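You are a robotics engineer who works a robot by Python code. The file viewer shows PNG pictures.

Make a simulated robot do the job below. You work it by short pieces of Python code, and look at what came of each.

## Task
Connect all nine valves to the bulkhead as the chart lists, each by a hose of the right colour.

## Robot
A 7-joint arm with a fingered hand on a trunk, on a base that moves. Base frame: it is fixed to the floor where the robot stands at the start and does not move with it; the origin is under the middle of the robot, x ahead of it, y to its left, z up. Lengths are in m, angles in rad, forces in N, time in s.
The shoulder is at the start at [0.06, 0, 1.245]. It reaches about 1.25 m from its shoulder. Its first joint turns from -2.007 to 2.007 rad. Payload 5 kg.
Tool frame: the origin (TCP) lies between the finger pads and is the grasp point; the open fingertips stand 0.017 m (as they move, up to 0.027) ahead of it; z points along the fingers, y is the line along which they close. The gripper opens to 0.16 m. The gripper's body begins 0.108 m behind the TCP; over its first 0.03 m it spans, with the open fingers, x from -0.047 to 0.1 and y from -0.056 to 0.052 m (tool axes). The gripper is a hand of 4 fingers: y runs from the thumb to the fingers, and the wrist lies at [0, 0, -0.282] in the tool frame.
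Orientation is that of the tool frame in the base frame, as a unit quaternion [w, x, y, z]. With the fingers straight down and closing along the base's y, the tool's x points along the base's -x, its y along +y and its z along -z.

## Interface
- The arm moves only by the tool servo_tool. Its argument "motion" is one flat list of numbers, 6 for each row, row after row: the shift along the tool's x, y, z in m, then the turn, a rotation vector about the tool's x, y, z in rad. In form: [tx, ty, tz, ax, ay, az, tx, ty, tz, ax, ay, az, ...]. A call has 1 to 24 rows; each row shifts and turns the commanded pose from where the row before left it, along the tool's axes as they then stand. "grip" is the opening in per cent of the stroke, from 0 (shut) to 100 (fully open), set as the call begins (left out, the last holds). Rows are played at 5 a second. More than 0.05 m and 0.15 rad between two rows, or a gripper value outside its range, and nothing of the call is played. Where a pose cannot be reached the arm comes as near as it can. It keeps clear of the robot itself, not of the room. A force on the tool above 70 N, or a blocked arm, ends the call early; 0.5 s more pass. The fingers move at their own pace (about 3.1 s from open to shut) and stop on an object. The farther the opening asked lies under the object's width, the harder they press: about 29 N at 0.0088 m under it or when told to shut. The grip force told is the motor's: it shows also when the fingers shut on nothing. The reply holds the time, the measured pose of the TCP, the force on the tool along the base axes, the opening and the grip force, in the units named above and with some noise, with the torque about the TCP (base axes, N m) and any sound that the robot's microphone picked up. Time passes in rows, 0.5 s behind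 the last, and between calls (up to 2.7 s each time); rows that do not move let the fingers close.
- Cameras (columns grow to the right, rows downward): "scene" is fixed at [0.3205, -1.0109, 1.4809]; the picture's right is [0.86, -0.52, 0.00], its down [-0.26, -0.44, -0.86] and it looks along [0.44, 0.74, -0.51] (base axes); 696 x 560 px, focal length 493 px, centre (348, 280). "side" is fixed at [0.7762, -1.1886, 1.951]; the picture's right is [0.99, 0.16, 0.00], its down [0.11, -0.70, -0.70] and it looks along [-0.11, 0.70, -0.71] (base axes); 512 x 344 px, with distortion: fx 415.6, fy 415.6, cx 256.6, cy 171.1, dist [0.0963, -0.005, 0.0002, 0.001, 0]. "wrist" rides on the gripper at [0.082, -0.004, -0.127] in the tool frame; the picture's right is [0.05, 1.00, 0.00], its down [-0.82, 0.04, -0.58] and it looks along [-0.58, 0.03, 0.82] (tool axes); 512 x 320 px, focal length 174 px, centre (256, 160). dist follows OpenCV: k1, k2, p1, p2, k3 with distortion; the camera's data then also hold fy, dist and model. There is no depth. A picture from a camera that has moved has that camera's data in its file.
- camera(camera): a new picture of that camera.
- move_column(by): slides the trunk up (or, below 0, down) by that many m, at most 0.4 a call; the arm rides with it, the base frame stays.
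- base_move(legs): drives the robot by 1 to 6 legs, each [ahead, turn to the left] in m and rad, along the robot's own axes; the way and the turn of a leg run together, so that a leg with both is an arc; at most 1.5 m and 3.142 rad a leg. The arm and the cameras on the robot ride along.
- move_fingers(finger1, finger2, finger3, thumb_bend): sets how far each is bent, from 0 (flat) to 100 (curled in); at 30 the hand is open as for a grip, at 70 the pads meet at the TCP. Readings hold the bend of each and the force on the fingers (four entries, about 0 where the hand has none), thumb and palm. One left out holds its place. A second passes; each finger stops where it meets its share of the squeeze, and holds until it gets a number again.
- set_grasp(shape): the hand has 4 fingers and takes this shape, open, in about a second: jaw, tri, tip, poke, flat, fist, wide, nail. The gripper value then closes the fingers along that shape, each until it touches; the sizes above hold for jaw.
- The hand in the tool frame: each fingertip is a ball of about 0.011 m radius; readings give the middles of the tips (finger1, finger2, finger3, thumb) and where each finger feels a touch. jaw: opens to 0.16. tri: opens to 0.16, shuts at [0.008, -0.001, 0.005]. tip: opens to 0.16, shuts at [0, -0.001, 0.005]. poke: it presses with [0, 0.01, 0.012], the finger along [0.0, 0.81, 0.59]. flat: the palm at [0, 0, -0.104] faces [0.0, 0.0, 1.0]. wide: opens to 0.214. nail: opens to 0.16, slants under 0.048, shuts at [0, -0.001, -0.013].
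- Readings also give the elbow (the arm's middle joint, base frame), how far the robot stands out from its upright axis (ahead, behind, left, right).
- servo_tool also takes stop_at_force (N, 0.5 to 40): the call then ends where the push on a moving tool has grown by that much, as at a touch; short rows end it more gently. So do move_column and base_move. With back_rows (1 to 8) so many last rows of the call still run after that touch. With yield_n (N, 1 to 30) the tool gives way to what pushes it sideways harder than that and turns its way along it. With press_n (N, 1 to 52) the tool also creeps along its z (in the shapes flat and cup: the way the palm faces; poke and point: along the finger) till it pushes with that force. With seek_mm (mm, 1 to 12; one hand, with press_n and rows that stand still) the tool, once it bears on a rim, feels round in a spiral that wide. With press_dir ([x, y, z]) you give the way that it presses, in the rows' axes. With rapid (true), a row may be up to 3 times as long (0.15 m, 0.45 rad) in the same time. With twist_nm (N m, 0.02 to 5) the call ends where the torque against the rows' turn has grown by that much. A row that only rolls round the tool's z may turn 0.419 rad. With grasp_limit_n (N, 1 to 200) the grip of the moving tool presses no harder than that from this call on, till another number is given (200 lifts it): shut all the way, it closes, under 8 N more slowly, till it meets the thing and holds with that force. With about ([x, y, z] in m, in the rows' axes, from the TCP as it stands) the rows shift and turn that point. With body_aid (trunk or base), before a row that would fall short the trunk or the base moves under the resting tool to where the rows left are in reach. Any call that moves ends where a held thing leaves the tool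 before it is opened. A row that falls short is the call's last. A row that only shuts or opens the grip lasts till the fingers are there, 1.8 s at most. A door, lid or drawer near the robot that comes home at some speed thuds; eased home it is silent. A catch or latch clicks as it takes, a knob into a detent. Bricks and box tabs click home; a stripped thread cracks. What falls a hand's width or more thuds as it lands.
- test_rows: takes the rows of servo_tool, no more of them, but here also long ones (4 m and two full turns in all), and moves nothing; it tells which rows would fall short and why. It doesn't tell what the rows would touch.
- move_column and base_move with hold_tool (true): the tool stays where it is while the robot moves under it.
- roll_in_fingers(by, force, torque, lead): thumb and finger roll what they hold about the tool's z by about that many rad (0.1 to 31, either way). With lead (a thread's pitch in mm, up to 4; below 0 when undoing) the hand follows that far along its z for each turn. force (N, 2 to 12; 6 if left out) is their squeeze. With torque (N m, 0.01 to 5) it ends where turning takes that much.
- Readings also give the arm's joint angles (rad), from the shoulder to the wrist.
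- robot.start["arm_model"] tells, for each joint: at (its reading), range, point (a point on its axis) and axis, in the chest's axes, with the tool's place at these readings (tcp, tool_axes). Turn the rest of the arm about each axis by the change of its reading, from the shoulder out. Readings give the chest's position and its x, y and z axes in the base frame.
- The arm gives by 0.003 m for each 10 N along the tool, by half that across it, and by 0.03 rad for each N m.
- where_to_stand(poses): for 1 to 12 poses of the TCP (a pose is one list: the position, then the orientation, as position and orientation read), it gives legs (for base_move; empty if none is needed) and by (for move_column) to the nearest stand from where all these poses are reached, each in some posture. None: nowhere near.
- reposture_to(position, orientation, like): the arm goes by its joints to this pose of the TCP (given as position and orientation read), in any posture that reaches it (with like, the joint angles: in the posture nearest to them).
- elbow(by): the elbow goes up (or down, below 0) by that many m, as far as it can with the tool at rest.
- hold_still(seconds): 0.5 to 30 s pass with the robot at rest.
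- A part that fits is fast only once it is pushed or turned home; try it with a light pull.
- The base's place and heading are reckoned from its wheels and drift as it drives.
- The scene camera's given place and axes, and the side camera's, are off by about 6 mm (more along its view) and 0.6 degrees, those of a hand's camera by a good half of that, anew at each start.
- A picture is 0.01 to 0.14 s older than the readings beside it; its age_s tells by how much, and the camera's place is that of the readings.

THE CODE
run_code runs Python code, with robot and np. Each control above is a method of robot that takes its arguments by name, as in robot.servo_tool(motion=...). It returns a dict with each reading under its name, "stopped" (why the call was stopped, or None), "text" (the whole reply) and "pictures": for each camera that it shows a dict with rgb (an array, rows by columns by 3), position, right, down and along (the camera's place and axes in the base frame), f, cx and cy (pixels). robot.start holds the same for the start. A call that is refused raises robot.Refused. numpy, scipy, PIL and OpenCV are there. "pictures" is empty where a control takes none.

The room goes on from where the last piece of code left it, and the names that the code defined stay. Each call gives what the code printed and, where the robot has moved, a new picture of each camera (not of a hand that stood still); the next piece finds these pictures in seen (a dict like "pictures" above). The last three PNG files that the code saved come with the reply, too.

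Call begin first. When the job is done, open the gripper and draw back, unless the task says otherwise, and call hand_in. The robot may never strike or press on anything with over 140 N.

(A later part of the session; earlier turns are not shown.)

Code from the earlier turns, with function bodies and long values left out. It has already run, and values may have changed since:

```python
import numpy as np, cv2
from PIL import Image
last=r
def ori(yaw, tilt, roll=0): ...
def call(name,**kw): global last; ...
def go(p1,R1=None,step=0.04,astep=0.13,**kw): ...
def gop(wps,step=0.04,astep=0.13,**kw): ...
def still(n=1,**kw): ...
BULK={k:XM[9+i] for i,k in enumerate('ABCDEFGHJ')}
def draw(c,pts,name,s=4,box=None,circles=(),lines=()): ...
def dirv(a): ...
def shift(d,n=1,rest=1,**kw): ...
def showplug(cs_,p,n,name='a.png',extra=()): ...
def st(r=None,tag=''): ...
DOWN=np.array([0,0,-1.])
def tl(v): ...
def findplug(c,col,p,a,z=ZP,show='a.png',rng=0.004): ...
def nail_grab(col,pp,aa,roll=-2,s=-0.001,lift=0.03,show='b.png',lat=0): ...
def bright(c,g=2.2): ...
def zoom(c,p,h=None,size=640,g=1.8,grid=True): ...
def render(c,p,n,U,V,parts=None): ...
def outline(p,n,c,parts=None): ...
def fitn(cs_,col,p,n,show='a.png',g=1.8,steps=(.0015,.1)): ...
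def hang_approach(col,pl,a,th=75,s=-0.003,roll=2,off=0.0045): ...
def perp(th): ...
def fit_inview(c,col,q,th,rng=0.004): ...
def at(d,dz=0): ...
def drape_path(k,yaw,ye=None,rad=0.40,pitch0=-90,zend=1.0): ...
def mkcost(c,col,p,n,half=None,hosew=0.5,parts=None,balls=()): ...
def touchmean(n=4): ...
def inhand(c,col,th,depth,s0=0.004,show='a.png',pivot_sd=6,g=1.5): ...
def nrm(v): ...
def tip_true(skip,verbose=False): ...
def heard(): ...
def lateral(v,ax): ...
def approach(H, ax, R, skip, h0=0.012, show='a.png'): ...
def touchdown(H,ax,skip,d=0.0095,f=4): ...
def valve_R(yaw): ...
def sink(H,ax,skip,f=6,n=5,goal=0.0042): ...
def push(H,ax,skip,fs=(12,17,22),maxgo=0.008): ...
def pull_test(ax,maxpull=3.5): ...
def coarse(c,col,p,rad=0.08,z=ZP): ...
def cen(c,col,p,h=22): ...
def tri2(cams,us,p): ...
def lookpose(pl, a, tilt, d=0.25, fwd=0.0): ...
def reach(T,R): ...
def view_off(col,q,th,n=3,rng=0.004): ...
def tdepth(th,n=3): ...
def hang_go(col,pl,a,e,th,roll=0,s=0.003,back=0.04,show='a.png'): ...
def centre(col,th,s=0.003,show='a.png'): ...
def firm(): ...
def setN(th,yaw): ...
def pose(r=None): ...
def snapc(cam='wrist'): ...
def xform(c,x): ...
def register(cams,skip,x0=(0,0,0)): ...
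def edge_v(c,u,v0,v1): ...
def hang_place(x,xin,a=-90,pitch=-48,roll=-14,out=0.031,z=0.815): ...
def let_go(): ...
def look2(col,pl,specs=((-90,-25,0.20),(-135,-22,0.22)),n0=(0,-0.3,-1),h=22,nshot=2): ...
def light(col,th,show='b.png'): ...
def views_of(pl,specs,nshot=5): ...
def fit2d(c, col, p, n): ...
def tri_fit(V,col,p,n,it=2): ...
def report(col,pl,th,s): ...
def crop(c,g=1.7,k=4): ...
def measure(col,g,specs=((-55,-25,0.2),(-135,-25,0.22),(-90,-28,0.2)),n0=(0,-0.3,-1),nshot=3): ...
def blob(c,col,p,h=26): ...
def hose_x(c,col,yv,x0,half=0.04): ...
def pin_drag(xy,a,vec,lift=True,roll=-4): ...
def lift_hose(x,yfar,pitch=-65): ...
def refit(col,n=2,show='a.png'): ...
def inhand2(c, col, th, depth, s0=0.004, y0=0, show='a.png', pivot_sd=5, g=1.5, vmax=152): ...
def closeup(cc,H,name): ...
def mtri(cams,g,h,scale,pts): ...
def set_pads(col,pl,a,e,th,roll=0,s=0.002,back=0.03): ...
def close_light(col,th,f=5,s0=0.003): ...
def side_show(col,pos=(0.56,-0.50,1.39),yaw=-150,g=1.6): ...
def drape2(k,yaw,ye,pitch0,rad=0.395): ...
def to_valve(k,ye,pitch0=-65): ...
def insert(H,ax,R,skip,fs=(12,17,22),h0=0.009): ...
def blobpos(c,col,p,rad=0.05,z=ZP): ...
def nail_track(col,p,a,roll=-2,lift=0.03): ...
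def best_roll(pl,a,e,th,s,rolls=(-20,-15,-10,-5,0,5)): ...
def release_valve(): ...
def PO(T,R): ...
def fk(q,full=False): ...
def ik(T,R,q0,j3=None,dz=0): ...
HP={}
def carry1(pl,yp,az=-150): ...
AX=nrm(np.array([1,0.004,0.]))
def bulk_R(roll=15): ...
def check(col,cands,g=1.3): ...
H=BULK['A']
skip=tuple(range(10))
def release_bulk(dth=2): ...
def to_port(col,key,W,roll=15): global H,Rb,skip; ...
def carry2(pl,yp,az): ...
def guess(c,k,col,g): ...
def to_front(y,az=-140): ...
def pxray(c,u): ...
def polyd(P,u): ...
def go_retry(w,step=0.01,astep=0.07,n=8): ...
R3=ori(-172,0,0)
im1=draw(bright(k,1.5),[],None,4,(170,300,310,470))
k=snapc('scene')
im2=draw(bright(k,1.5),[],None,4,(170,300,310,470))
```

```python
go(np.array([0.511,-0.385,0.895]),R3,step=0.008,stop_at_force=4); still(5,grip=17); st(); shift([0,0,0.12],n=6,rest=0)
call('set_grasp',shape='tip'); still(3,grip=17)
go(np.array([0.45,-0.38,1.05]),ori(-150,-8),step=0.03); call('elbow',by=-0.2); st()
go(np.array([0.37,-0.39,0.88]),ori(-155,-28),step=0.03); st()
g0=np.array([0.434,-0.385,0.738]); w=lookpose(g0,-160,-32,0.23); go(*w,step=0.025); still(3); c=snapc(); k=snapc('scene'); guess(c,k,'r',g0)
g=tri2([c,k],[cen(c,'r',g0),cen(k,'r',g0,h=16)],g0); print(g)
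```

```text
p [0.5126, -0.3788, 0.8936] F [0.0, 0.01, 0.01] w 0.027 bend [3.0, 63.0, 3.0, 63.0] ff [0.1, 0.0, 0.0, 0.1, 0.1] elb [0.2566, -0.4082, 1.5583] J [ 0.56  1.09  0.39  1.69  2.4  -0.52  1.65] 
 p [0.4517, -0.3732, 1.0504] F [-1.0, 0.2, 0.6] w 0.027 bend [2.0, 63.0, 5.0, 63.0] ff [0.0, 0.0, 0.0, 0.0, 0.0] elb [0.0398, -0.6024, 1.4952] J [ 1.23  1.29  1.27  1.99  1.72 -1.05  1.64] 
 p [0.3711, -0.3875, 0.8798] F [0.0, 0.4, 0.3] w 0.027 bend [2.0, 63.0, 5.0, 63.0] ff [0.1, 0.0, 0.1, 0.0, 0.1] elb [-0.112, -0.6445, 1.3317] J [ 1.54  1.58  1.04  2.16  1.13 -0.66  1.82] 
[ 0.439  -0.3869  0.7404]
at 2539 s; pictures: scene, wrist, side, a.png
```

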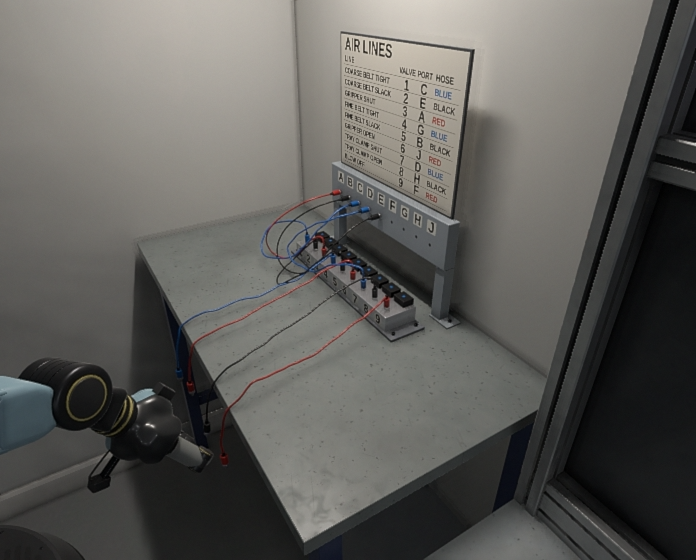

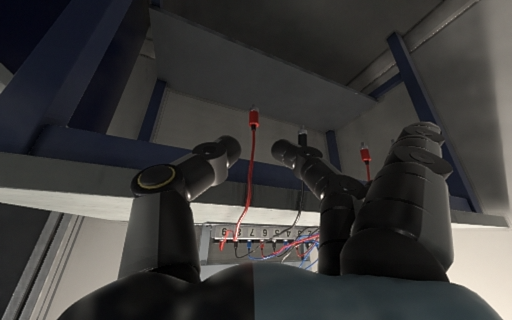

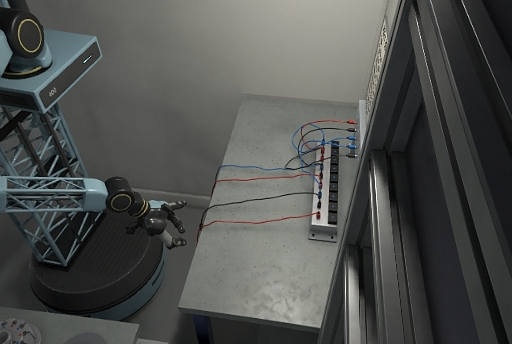

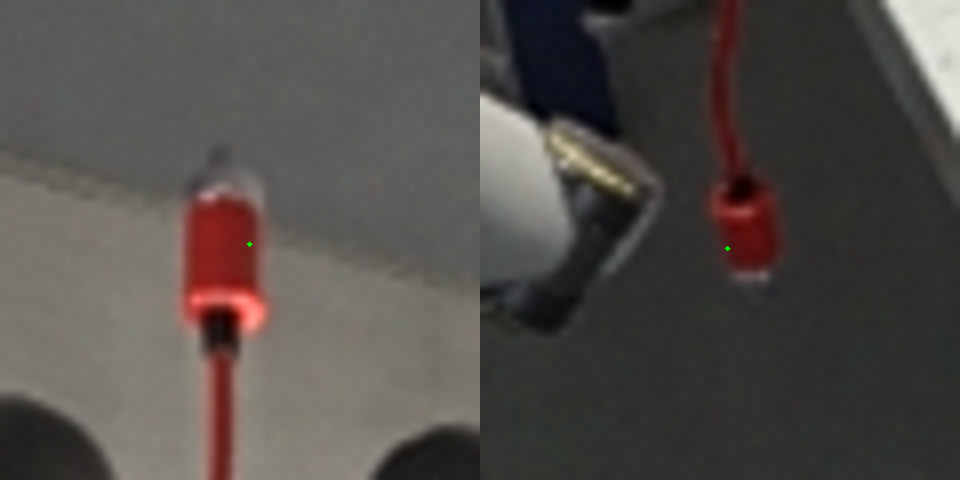

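```python
def holding(): return last['finger forces'][1]>2 and last['finger forces'][4]>2
def insert(H,ax,R,skip,fs=(12,17,22),h0=0.009):
    approach(H,ax,R,skip,h0=h0)
    if not holding(): print('LOST'); return False
    r=touchdown(H,ax,skip)
    if not holding(): print('LOST'); return False
    d_,le,cc=sink(H,ax,skip,f=5,n=3,goal=0.0014); closeup(cc,H,'b.png')
    if not holding(): print('LOST'); return False
    if d_<0.0012: print('NOT ENTERED'); return False
    ok=push(H,ax,skip,fs=fs); tp,cc=tip_true(skip); print(ok,'depth',(tp-H)@ax,lateral(tp-H,ax),last.get('touch')); closeup(cc,H,'c.png')
    return bool(ok) and pull_test(ax)
SP=((-135,-32,0.23),(-178,-30,0.21),(-160,-32,0.21))
pl,nn,V=measure('r',g,specs=SP,n0=(0,0,-1)); st()
pl=tri_fit(V,'r',pl,DOWN,it=1); showplug([bright(v[0],1.8) for v in V],pl,DOWN,'c.png')
TH=58; AZ=-158
c=set_pads('r',pl+0.0007*dirv(AZ),AZ,-90,TH,roll=0,s=0.003,back=0.035); st()
d,Q,N=close_light('r',TH,5); print(d,Q,N,last['touch'])
```

```text
view -135 -32 d 0.23 err [0.0009 0.0001 0.0017]
view -178 -30 d 0.21 err [-0.0001 -0.001  -0.0021]
view -160 -32 d 0.21 err [ 0.0004 -0.0004  0.0005]
   sd [0. 0.]
   sd [0. 0.]
   sd [0. 0.]
tri [ 0.4393 -0.3859  0.7417] res [0.0006 0.0003 0.0008]
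   sd [0.0001 0.0001]
   sd [0. 0.]
   sd [0.     0.0001]
tri [ 0.439  -0.3861  0.7418] res [0.0006 0.0002 0.0008]
[ 0.439  -0.3861  0.7418] [-0.0673 -0.0489 -0.9965] az -144.0 el -85.2
 p [0.412, -0.3935, 0.8025] F [0.0, 0.05, 0.21] w 0.027 bend [2.0, 63.0, 5.0, 63.0] ff [0.1, 0.1, 0.0, 0.0, 0.0] elb [-0.0831, -0.638, 1.2708] J [ 1.48  1.71  0.96  2.    0.92 -0.56  1.96] 
   sd [0.     0.0001]
   sd [0.0001 0.0001]
   sd [0. 0.]
tri [ 0.4395 -0.3857  0.7414] res [0.0006 0.0003 0.0008]
clear [(0.0129, 'thp', 'table'), (0.0282, 'thd', 'table'), (0.0301, 'b1', 'table')] reach 0.637
  predicted axial 0.0007 lat -0.0007 depth -0.0007 | seen-minus-predicted axial -0.0007 lat -0.0001 yaw -0.6 w 0.027 [0.1, 0.0, 0.0, 0.0, 0.0, 0.0] None
 p [0.4384, -0.3813, 0.748] F [0.36, -0.19, 0.31] w 0.027 bend [2.0, 63.0, 5.0, 63.0] ff [0.1, 0.0, 0.0, 0.0, 0.0] elb [-0.0483, -0.6221, 1.2284] J [ 1.41  1.8   0.93  1.88  0.88 -0.53  1.94] 
 p [0.4382, -0.3811, 0.748] F [0.06, 0.07, 0.07] w 0.1122 bend [16.0, 68.0, 10.0, 67.0] ff [0.1, 5.0, 0.0, 0.0, 5.0] elb [-0.0483, -0.6221, 1.2284] J [ 1.41  1.8   0.93  1.88  0.88 -0.53  1.94] 
depth 0.00018069759408548242
in hand s 0.0036 y -0.0018 yaw -1.5 theta 54.1 -206.8
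0.00018069759408548242 [ 0.002  -0.0018  0.0072] [ 0.5863 -0.0267  0.8097] [None, [0.0, 0.0048, 0.0061], None, [0.0003, -0.0069, 0.0048]]
at 2553 s; pictures: scene, wrist, side, c.png, a.png, b.png
```

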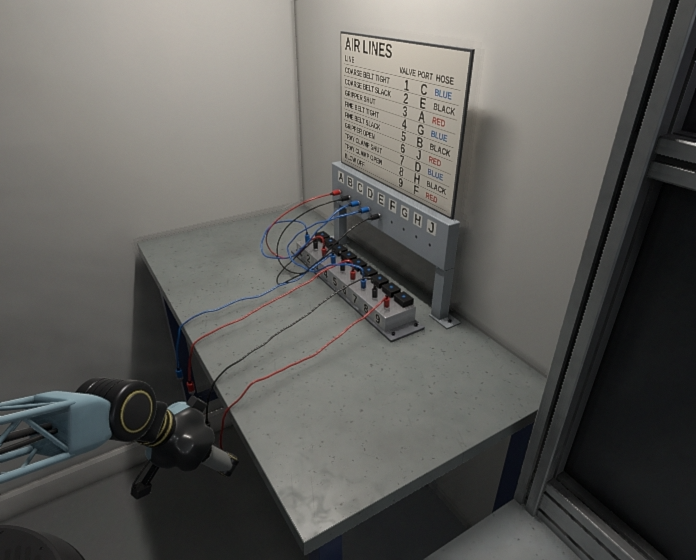

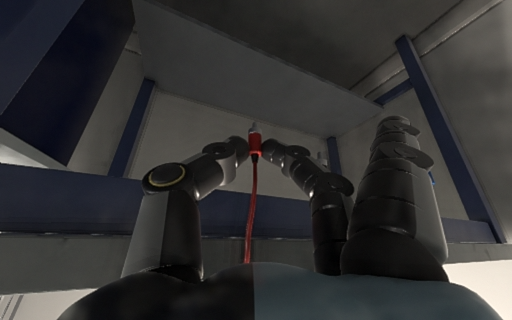

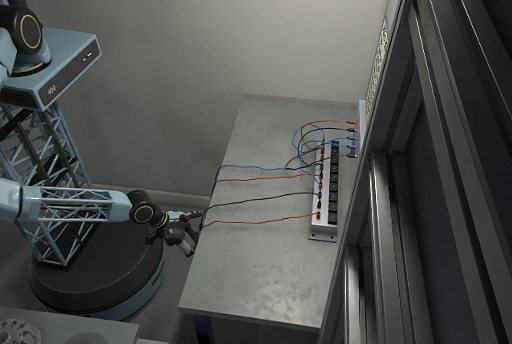

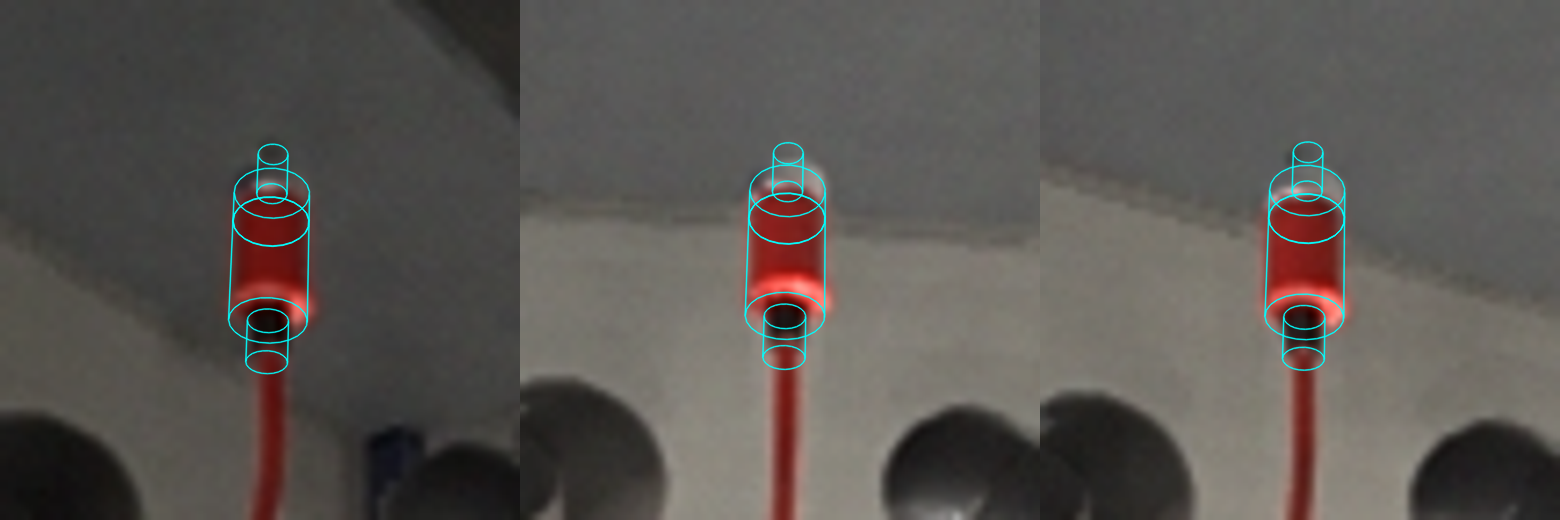

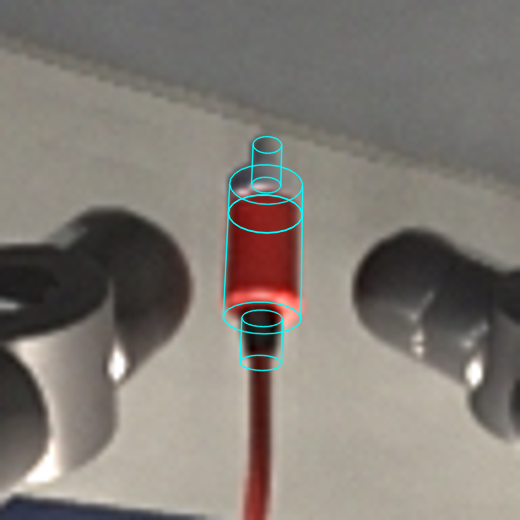

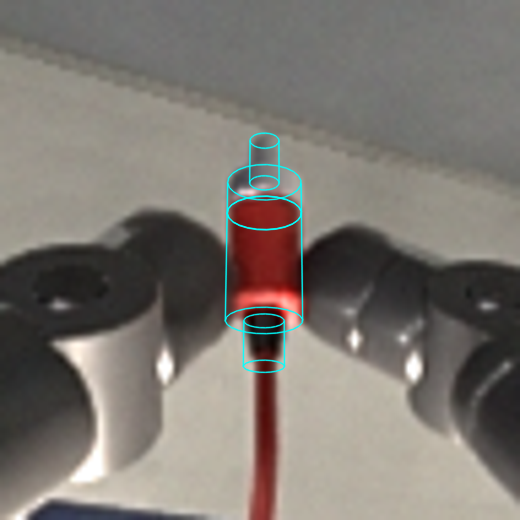

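```python
def medium():
    still(4,grip=0,grasp_limit_n=12); still(2); call('move_fingers',finger1=0,finger3=0); still(2); st(tag='medium')
medium()
N=setN(TH,0)
W=carry2(pl,BULK['F'][1],AZ)
gop(W[:3],step=0.016,astep=0.1); st()
q,n_=to_port('r','F',W[3:],roll=18)
```

```text
medium p [0.4382, -0.3811, 0.748] F [0.5, 0.06, -0.12] w 0.1248 bend [7.0, 69.0, 11.0, 67.0] ff [0.0, 10.8, 0.1, 0.1, 10.8] elb [-0.0483, -0.6221, 1.2284] J [ 1.41  1.8   0.93  1.88  0.88 -0.53  1.94] 
every row is in reach [(0.0262, 'thp', 'table')]
 p [0.4632, -0.3785, 0.9778] F [0.2, -0.3, -0.4] w 0.1247 bend [7.0, 69.0, 11.0, 67.0] ff [0.1, 10.8, 0.0, 0.1, 10.7] elb [0.1317, -0.5605, 1.4996] J [ 1.02  1.26  1.05  1.84  1.79 -1.06  1.68] 
[(0.0062, 'th', 'bulk'), (0.0063, 'f2', 'bulk'), (0.0078, 'f1', 'bulk')] 0.8114631108172882
every row is in reach
 p [0.8994, -0.1806, 1.0246] F [-0.29, 0.1, -0.17] w 0.1247 bend [7.0, 69.0, 10.0, 67.0] ff [0.1, 10.7, 0.0, 0.0, 10.7] elb [0.288, -0.4322, 1.3547] J [ 0.6   1.57  1.12  1.31  0.48 -0.36  0.2 ] 
in hand s 0.0047 y -0.0019 yaw -2.3 theta 56.7 -204.7
in hand s 0.0047 y -0.0019 yaw -2.3 theta 56.7 -204.8
depth 0.00018069759408548166 [ 0.0024 -0.0019  0.0082] [ 0.5492 -0.0402  0.8347]
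locate err [-0.0004  0.0011 -0.0004 -0.0017 -0.      0.0006] [(15, 0.0), (16, 0.1), (17, 0.0), (21, 0.0), (22, 0.0), (23, 0.0)]
[-0.0102  0.0009  0.0019]
at 2573 s; pictures: scene, wrist, side, b.png, a.png
```

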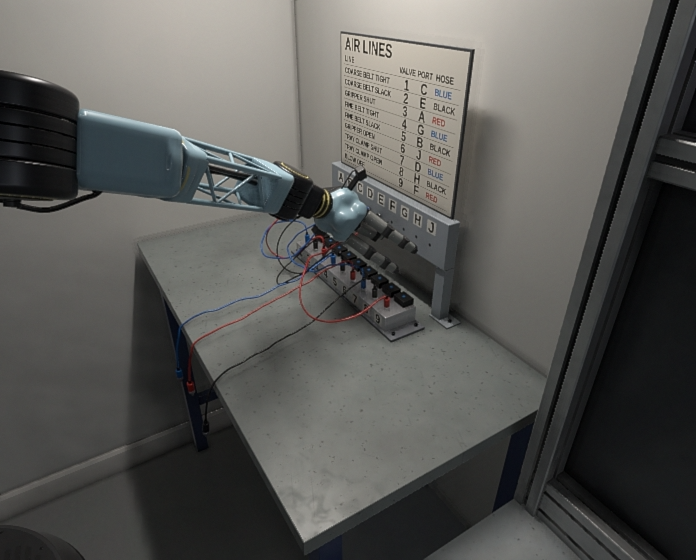

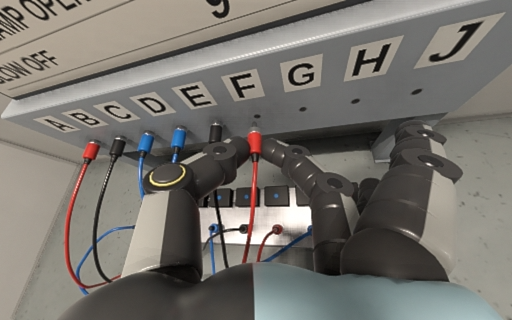

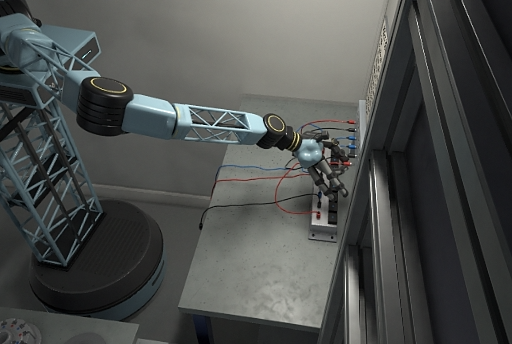

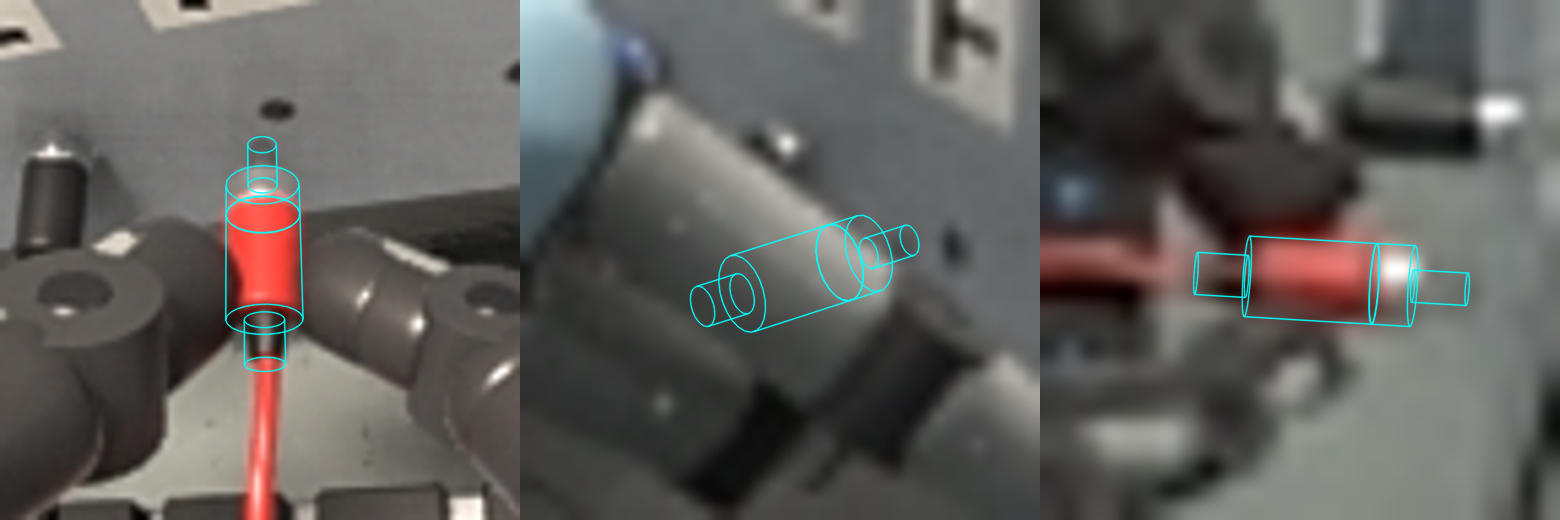

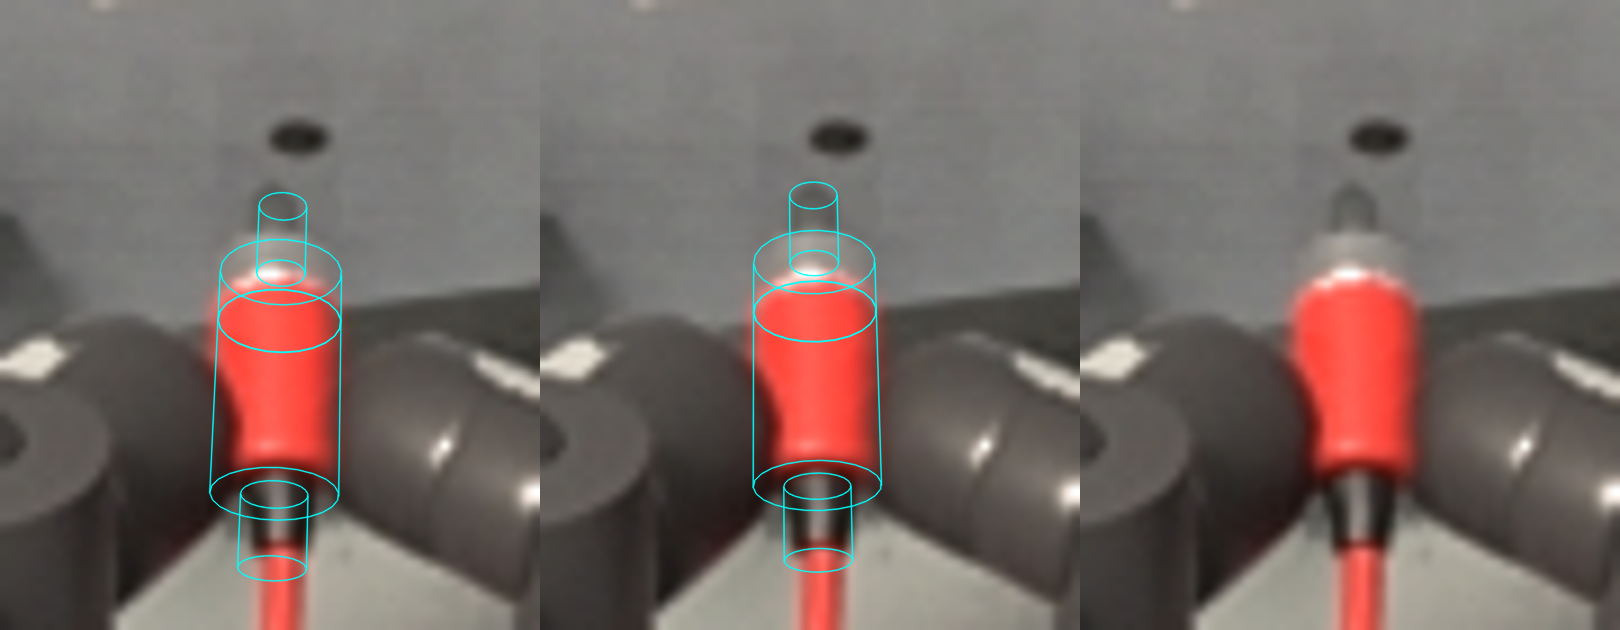

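```python
still(4,grasp_limit_n=200); call('move_fingers',finger1=0,finger3=0); still(1); st()
q,n_=refit('r',show=None); 
Q=q; N=setN(60,np.degrees(np.arcsin(n_[1]))); check('r',[(Q,N),(q,n_)])
```

```text
p [0.8994, -0.1806, 1.0246] F [0.71, 0.15, -0.19] w 0.1321 bend [1.0, 69.0, 0.0, 67.0] ff [0.1, 10.7, 0.1, 0.0, 10.7] elb [0.288, -0.4322, 1.3547] J [ 0.6   1.57  1.12  1.31  0.48 -0.36  0.2 ] 
in hand s 0.0046 y -0.0017 yaw -1.9 theta 57.5 -204.7
in hand s 0.0045 y -0.0017 yaw -1.8 theta 58.0 -204.8
depth 3.7894102410714735e-05 [ 0.0024 -0.0017  0.0081] [ 0.5335 -0.0327  0.8452]
at 2576 s; pictures: scene, wrist, side, a.png
```

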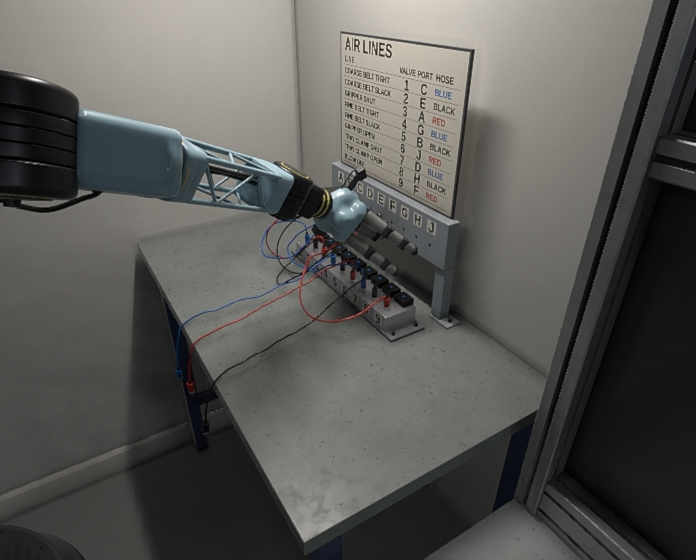

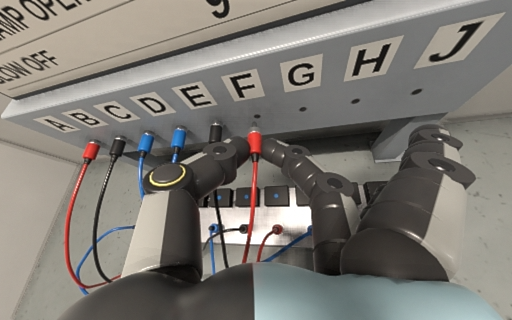

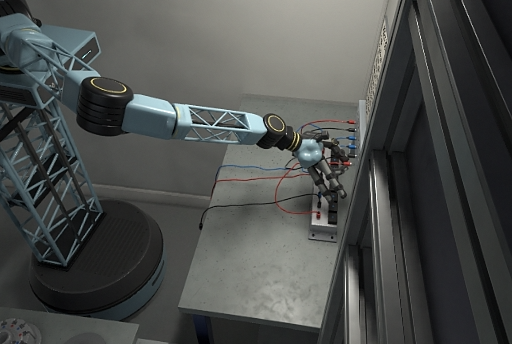

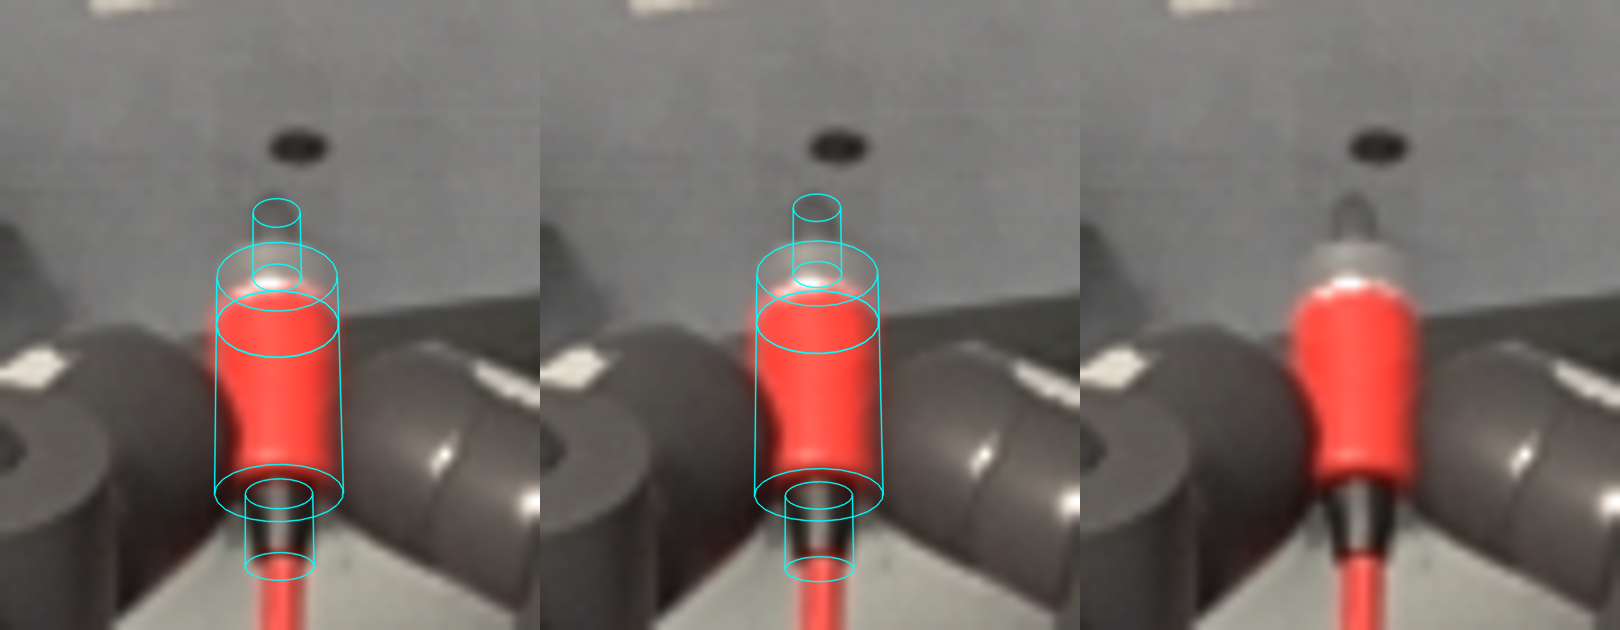

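```python
def firm2():
    still(4,grip=0,grasp_limit_n=200); call('move_fingers',finger1=0,finger3=0); still(1); st(tag='firm')
firm2()
q,n_=refit('r',show=None)
Q=q; N=setN(60,np.degrees(np.arcsin(n_[1]))-0.5); check('r',[(Q,N),(q,n_)])
```

```text
firm p [0.8994, -0.1806, 1.0245] F [0.46, 0.0, 0.04] w 0.1319 bend [0.0, 69.0, 2.0, 67.0] ff [0.0, 26.1, 0.0, 0.0, 26.1] elb [0.288, -0.4322, 1.3547] J [ 0.6   1.57  1.12  1.31  0.48 -0.36  0.2 ] 
in hand s 0.0045 y -0.0016 yaw -2.7 theta 57.5 -179.3
in hand s 0.0047 y -0.0018 yaw -3.0 theta 59.4 -179.1
depth 0.0005305174337500074 [ 0.002  -0.0017  0.0084] [ 0.5232 -0.0496  0.8508]
at 2579 s; pictures: scene, wrist, side, a.png
```

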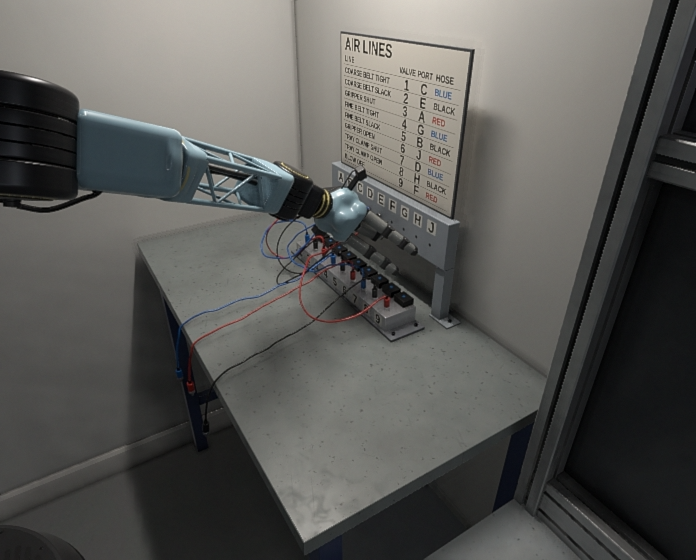

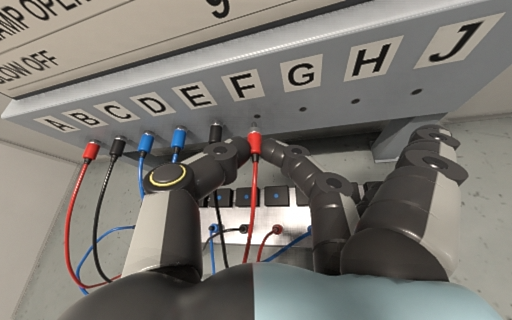

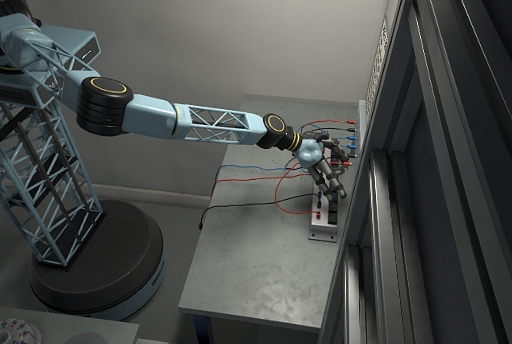

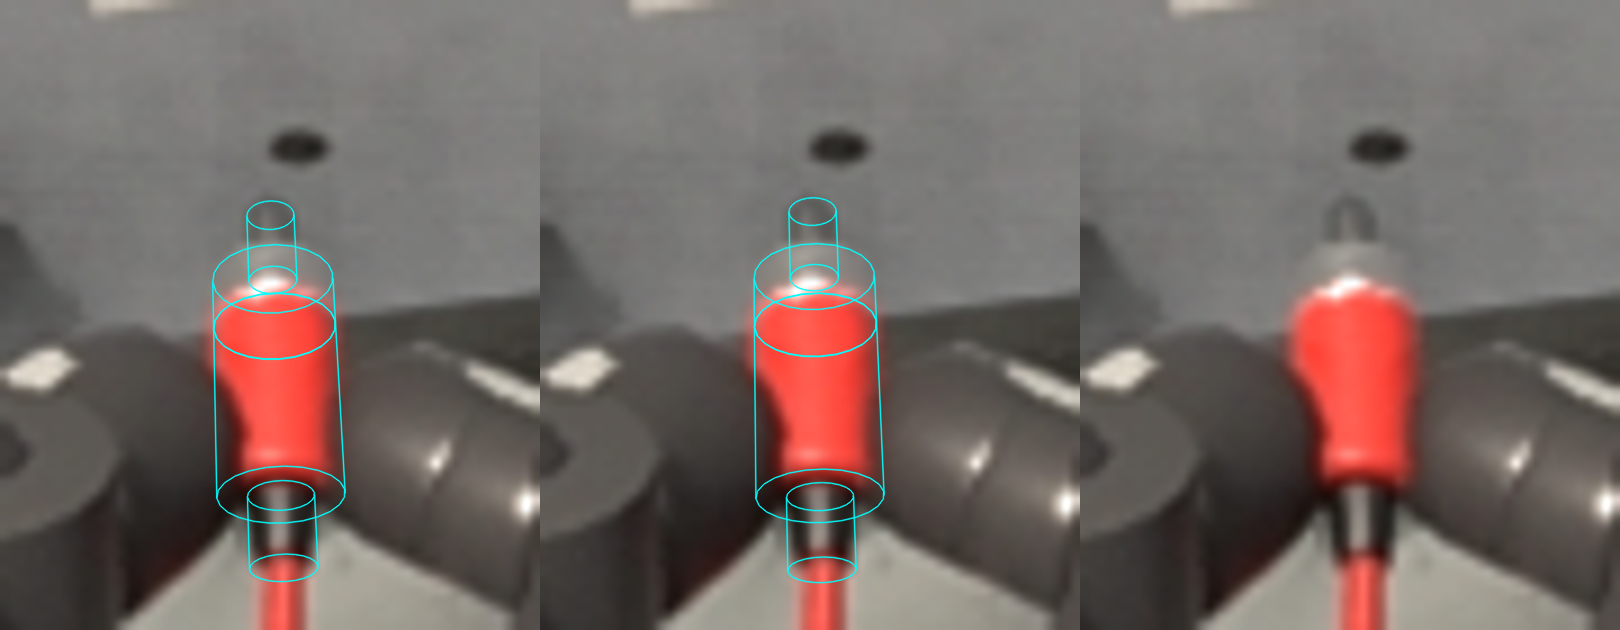

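```python
N=setN(60,-3); Rb=bulk_R(18)
res=insert(H,AX,Rb,skip,fs=(12,17,22)); print(res)
if res: release_bulk(1)
```

```text
locate err [ 0.0002  0.0007  0.0007 -0.0002 -0.0003  0.0023] [(15, 0.1), (16, 0.0), (17, 0.0), (21, 0.3), (22, 0.2), (23, 0.1)]
  gap 0.0079 lateral [ 0.     -0.0002  0.0012]
  gap 0.0061 lateral [-0.      0.0001 -0.0001]
  gap 0.0029 lateral [ 0.     -0.      0.0004]
STOPPED stopped in row 7: the force on the tool changed by as much as was asked; the commanded pose now lies on the row's line, as far along as the tool got
  depth 0.0017 lateral [-0.      0.0001 -0.0002] F [-0.76, -0.84, -1.04]
  depth 0.0020 lat [-0.      0.0003 -0.0005] F [-3.65 -0.96 -1.02] ff 27.7 False
  push 12 gone 0.0032 [-10.0, -1.6, -1.2] ff 29.2 27.8  
  push 17 gone 0.0088 [-11.0, -0.9, -1.7] ff 29.5 28.5 SNAP 
True depth 0.009545134765768815 [-0.      0.0001 -0.0004] [None, [0.0001, 0.0059, 0.0049], None, [0.0003, -0.0066, 0.0039]]
  pull (push N, back m): [(2.7, 0.0005), (-1.2, 0.0025), (-5.4, 0.0028)] HELD
True
  open [0.1, 0.0, 0.0, 0.0, 0.0, 0.1] [-1.0, 0.7, 1.0] None False
 p [0.7976, -0.1995, 1.1326] F [-0.4, 0.5, -0.2] w 0.1364 bend [0.0, 62.0, 0.0, 66.0] ff [0.0, 0.0, 0.1, 0.0, 0.0] elb [0.2181, -0.5066, 1.4369] J [ 0.81  1.4   1.21  1.73  0.48 -0.59  0.29]
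at 2597 s; pictures: scene, wrist, side, a.png, b.png, c.png
```

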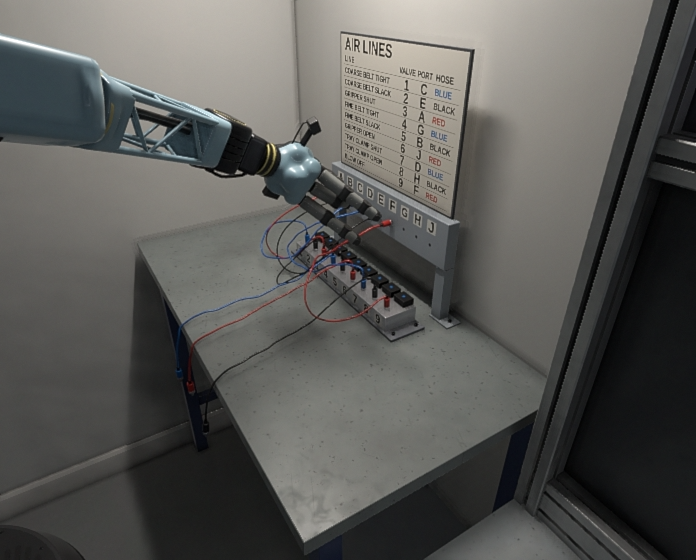

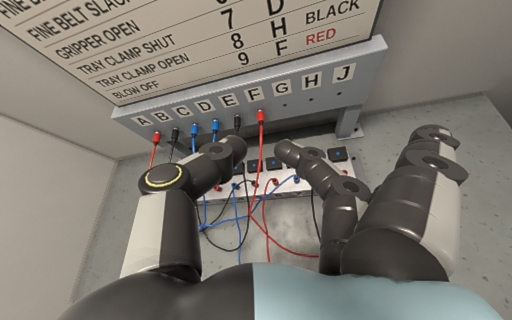

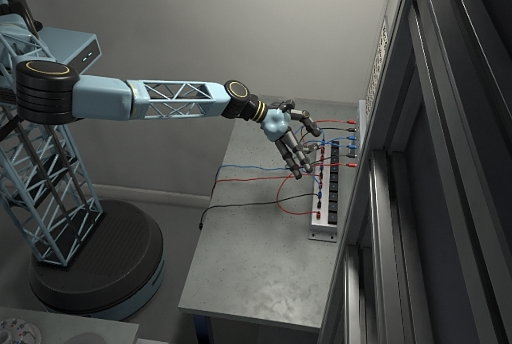

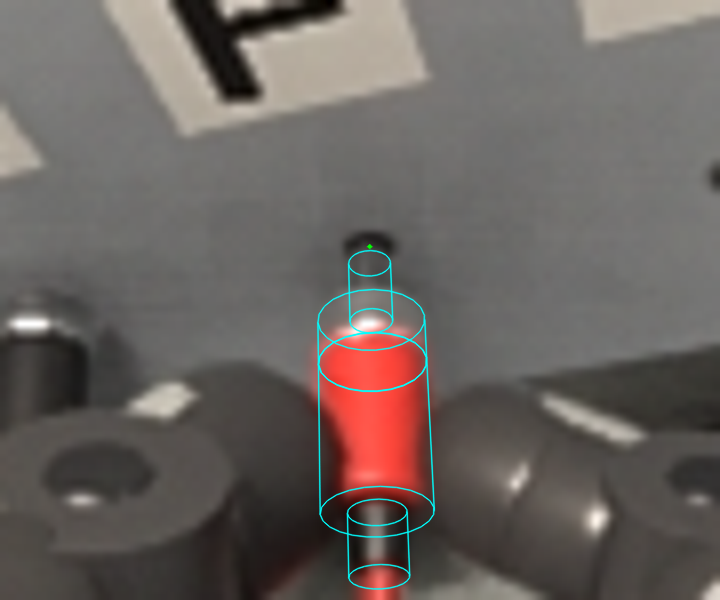

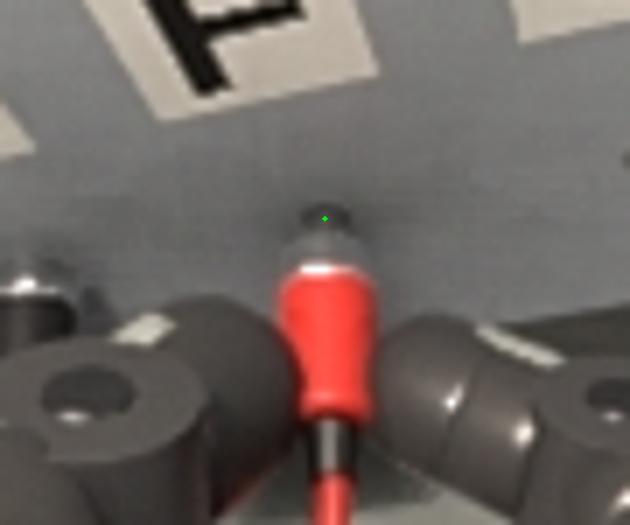

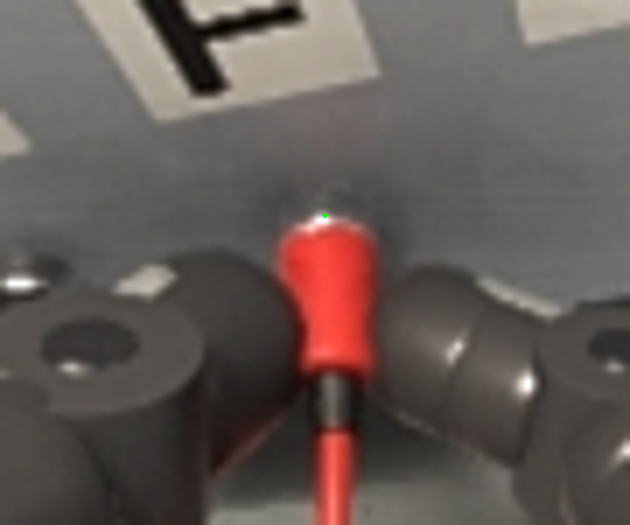

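```python
go(np.array([0.68,-0.2,1.17]),ori(0,25)); call('set_grasp',shape='tip'); still(3,grip=17)
to_front(-0.10,-135)
g0=HP['b4']; w=lookpose(g0,-145,-32,0.23); go(*w,step=0.025); still(3); c=snapc(); k=snapc('scene'); guess(c,k,'b',g0); st()
g=tri2([c,k],[cen(c,'b',g0),cen(k,'b',g0,h=10)],g0); print(g)
SP=((-122,-32,0.23),(-162,-30,0.21),(-145,-32,0.21))
pl,nn,V=measure('b',g,specs=SP,n0=(0,0,-1)); st()
pl=tri_fit(V,'b',pl,DOWN,it=1); showplug([bright(v[0],1.8) for v in V],pl,DOWN,'a.png')
```

```text
every row is in reach
 p [0.4397, -0.0953, 1.0505] F [0.3, 1.0, 0.0] w 0.0271 bend [1.0, 63.0, 1.0, 64.0] ff [0.0, 0.0, 0.0, 0.0, 0.1] elb [0.2069, -0.4624, 1.5708] J [ 0.77  1.12  1.16  2.11  1.83 -0.87  1.41] 
 p [0.3709, -0.1169, 0.8801] F [0.5, 0.6, 0.5] w 0.0271 bend [1.0, 63.0, 1.0, 64.0] ff [0.0, 0.0, 0.0, 0.0, 0.1] elb [0.1182, -0.5824, 1.3546] J [ 1.06  1.54  0.94  2.31  0.78 -0.68  2.27] 
 p [0.3956, -0.1161, 0.8001] F [0.19, -0.11, 0.17] w 0.0271 bend [1.0, 63.0, 1.0, 64.0] ff [0.1, 0.0, 0.0, 0.0, 0.0] elb [0.0845, -0.5801, 1.2273] J [ 1.12  1.8   0.91  2.2   0.54 -0.77  2.39] 
[ 0.4383 -0.0916  0.7264]
view -122 -32 d 0.27 err [ 0.0002 -0.0002 -0.0005]
view -162 -30 d 0.21 err [-0.0001 -0.0009  0.0014]
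view -145 -32 d 0.21 err [ 0.0008 -0.0002 -0.0008]
   sd [0.0001 0.0001]
   sd [0. 0.]
   sd [0. 0.]
tri [ 0.4335 -0.0958  0.7303] res [0.0009 0.0006 0.0012]
   sd [0. 0.]
   sd [0. 0.]
   sd [0. 0.]
tri [ 0.4331 -0.096   0.7305] res [0.0008 0.0005 0.001 ]
[ 0.4331 -0.096   0.7305] [-0.1269 -0.0932 -0.9875] az -143.7 el -80.9
 p [0.4142, -0.1052, 0.7873] F [-0.14, 0.32, -0.37] w 0.0271 bend [1.0, 63.0, 2.0, 64.0] ff [0.0, 0.0, 0.0, 0.0, 0.0] elb [0.1276, -0.5636, 1.2497] J [ 1.02  1.75  0.87  2.14  0.48 -0.71  2.52] 
   sd [0. 0.]
   sd [0. 0.]
   sd [0. 0.]
tri [ 0.4334 -0.0958  0.7306] res [0.0006 0.0005 0.001 ]
at 2618 s; pictures: scene, wrist, side, a.png
```

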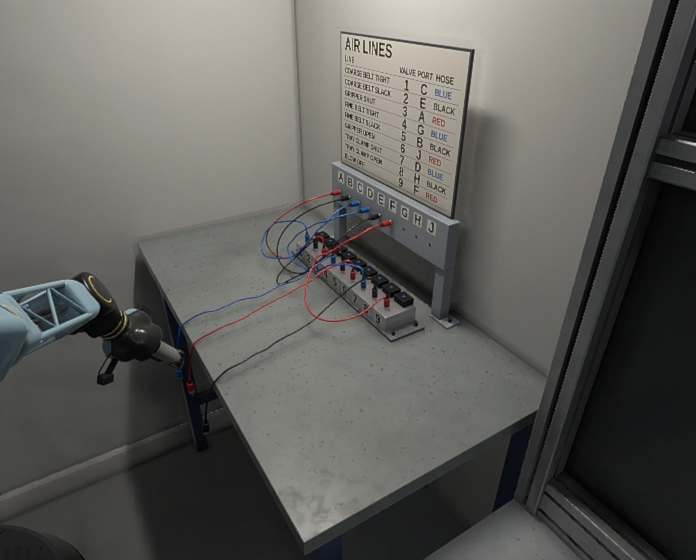

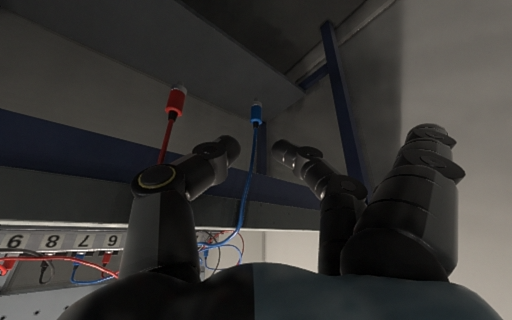

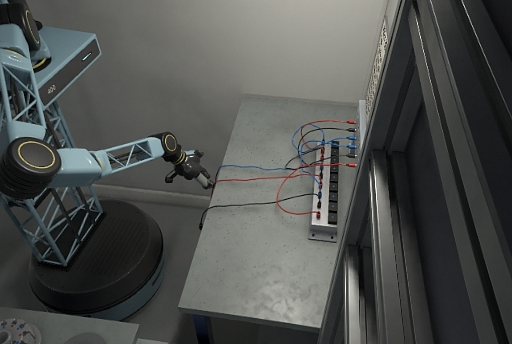

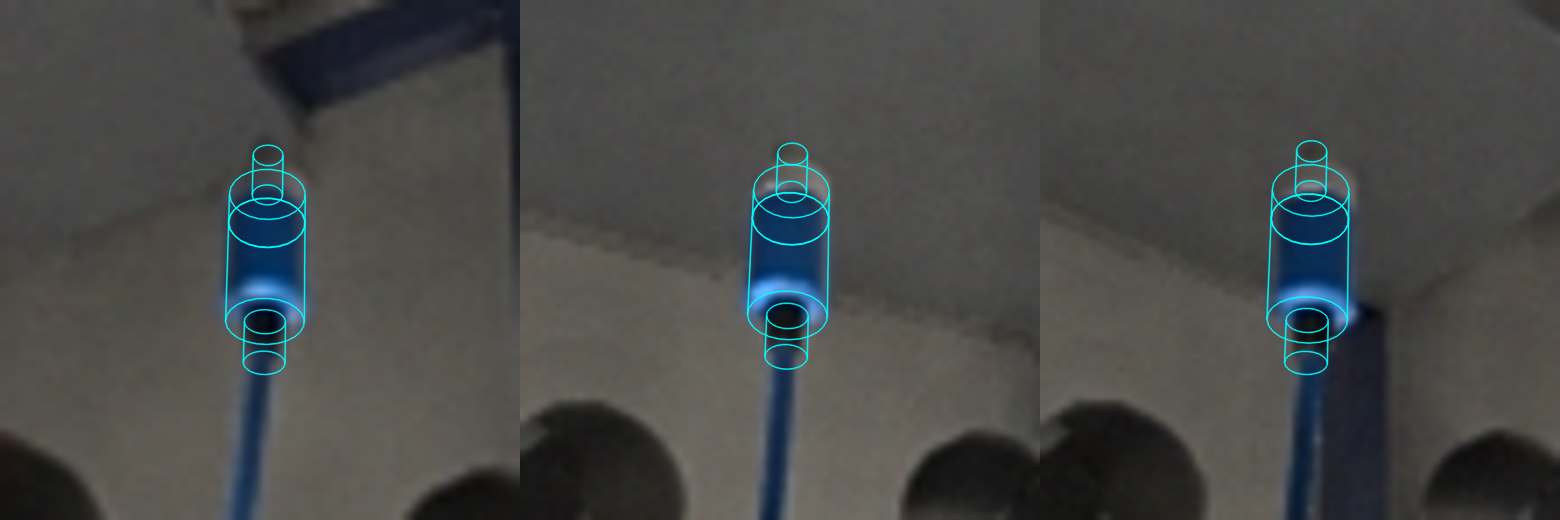

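```python
TH=58; AZ=-153
c=set_pads('b',pl+0.001*dirv(AZ),AZ,-90,TH,roll=0,s=0.003,back=0.035); st()
d,Q,N=close_light('b',TH,5); print(d,Q,N,last['touch'])
```

```text
clear [(0.0174, 'thp', 'table'), (0.0282, 'b1', 'table'), (0.0389, 'thd', 'table')] reach 0.573
  predicted axial -0.0013 lat -0.0013 depth -0.0011 | seen-minus-predicted axial -0.0001 lat 0.0002 yaw 0.6 w 0.0271 [0.0, 0.0, 0.0, 0.1, 0.0, 0.0] None
 p [0.4309, -0.0918, 0.738] F [-0.3, 0.31, -0.49] w 0.0271 bend [1.0, 63.0, 2.0, 64.0] ff [0.0, 0.0, 0.0, 0.1, 0.0] elb [0.1555, -0.5298, 1.2106] J [ 0.93  1.83  0.84  2.05  0.36 -0.78  2.74] 
 p [0.4308, -0.0918, 0.738] F [0.35, -0.2, 0.04] w 0.1169 bend [13.0, 68.0, 13.0, 68.0] ff [0.0, 4.6, 0.0, 0.0, 4.4] elb [0.1555, -0.5298, 1.2106] J [ 0.93  1.83  0.84  2.05  0.36 -0.78  2.74] 
depth -0.0016907105788961621
in hand s 0.0017 y -0.0001 yaw -1.3 theta 47.7 -219.7
-0.0016907105788961621 [ 0.0024 -0.0001  0.0043] [ 0.6725 -0.0219  0.7398] [None, [0.0014, 0.0065, 0.0049], None, [0.0009, -0.0061, 0.0029]]
at 2627 s; pictures: scene, wrist, side, a.png, b.png
```

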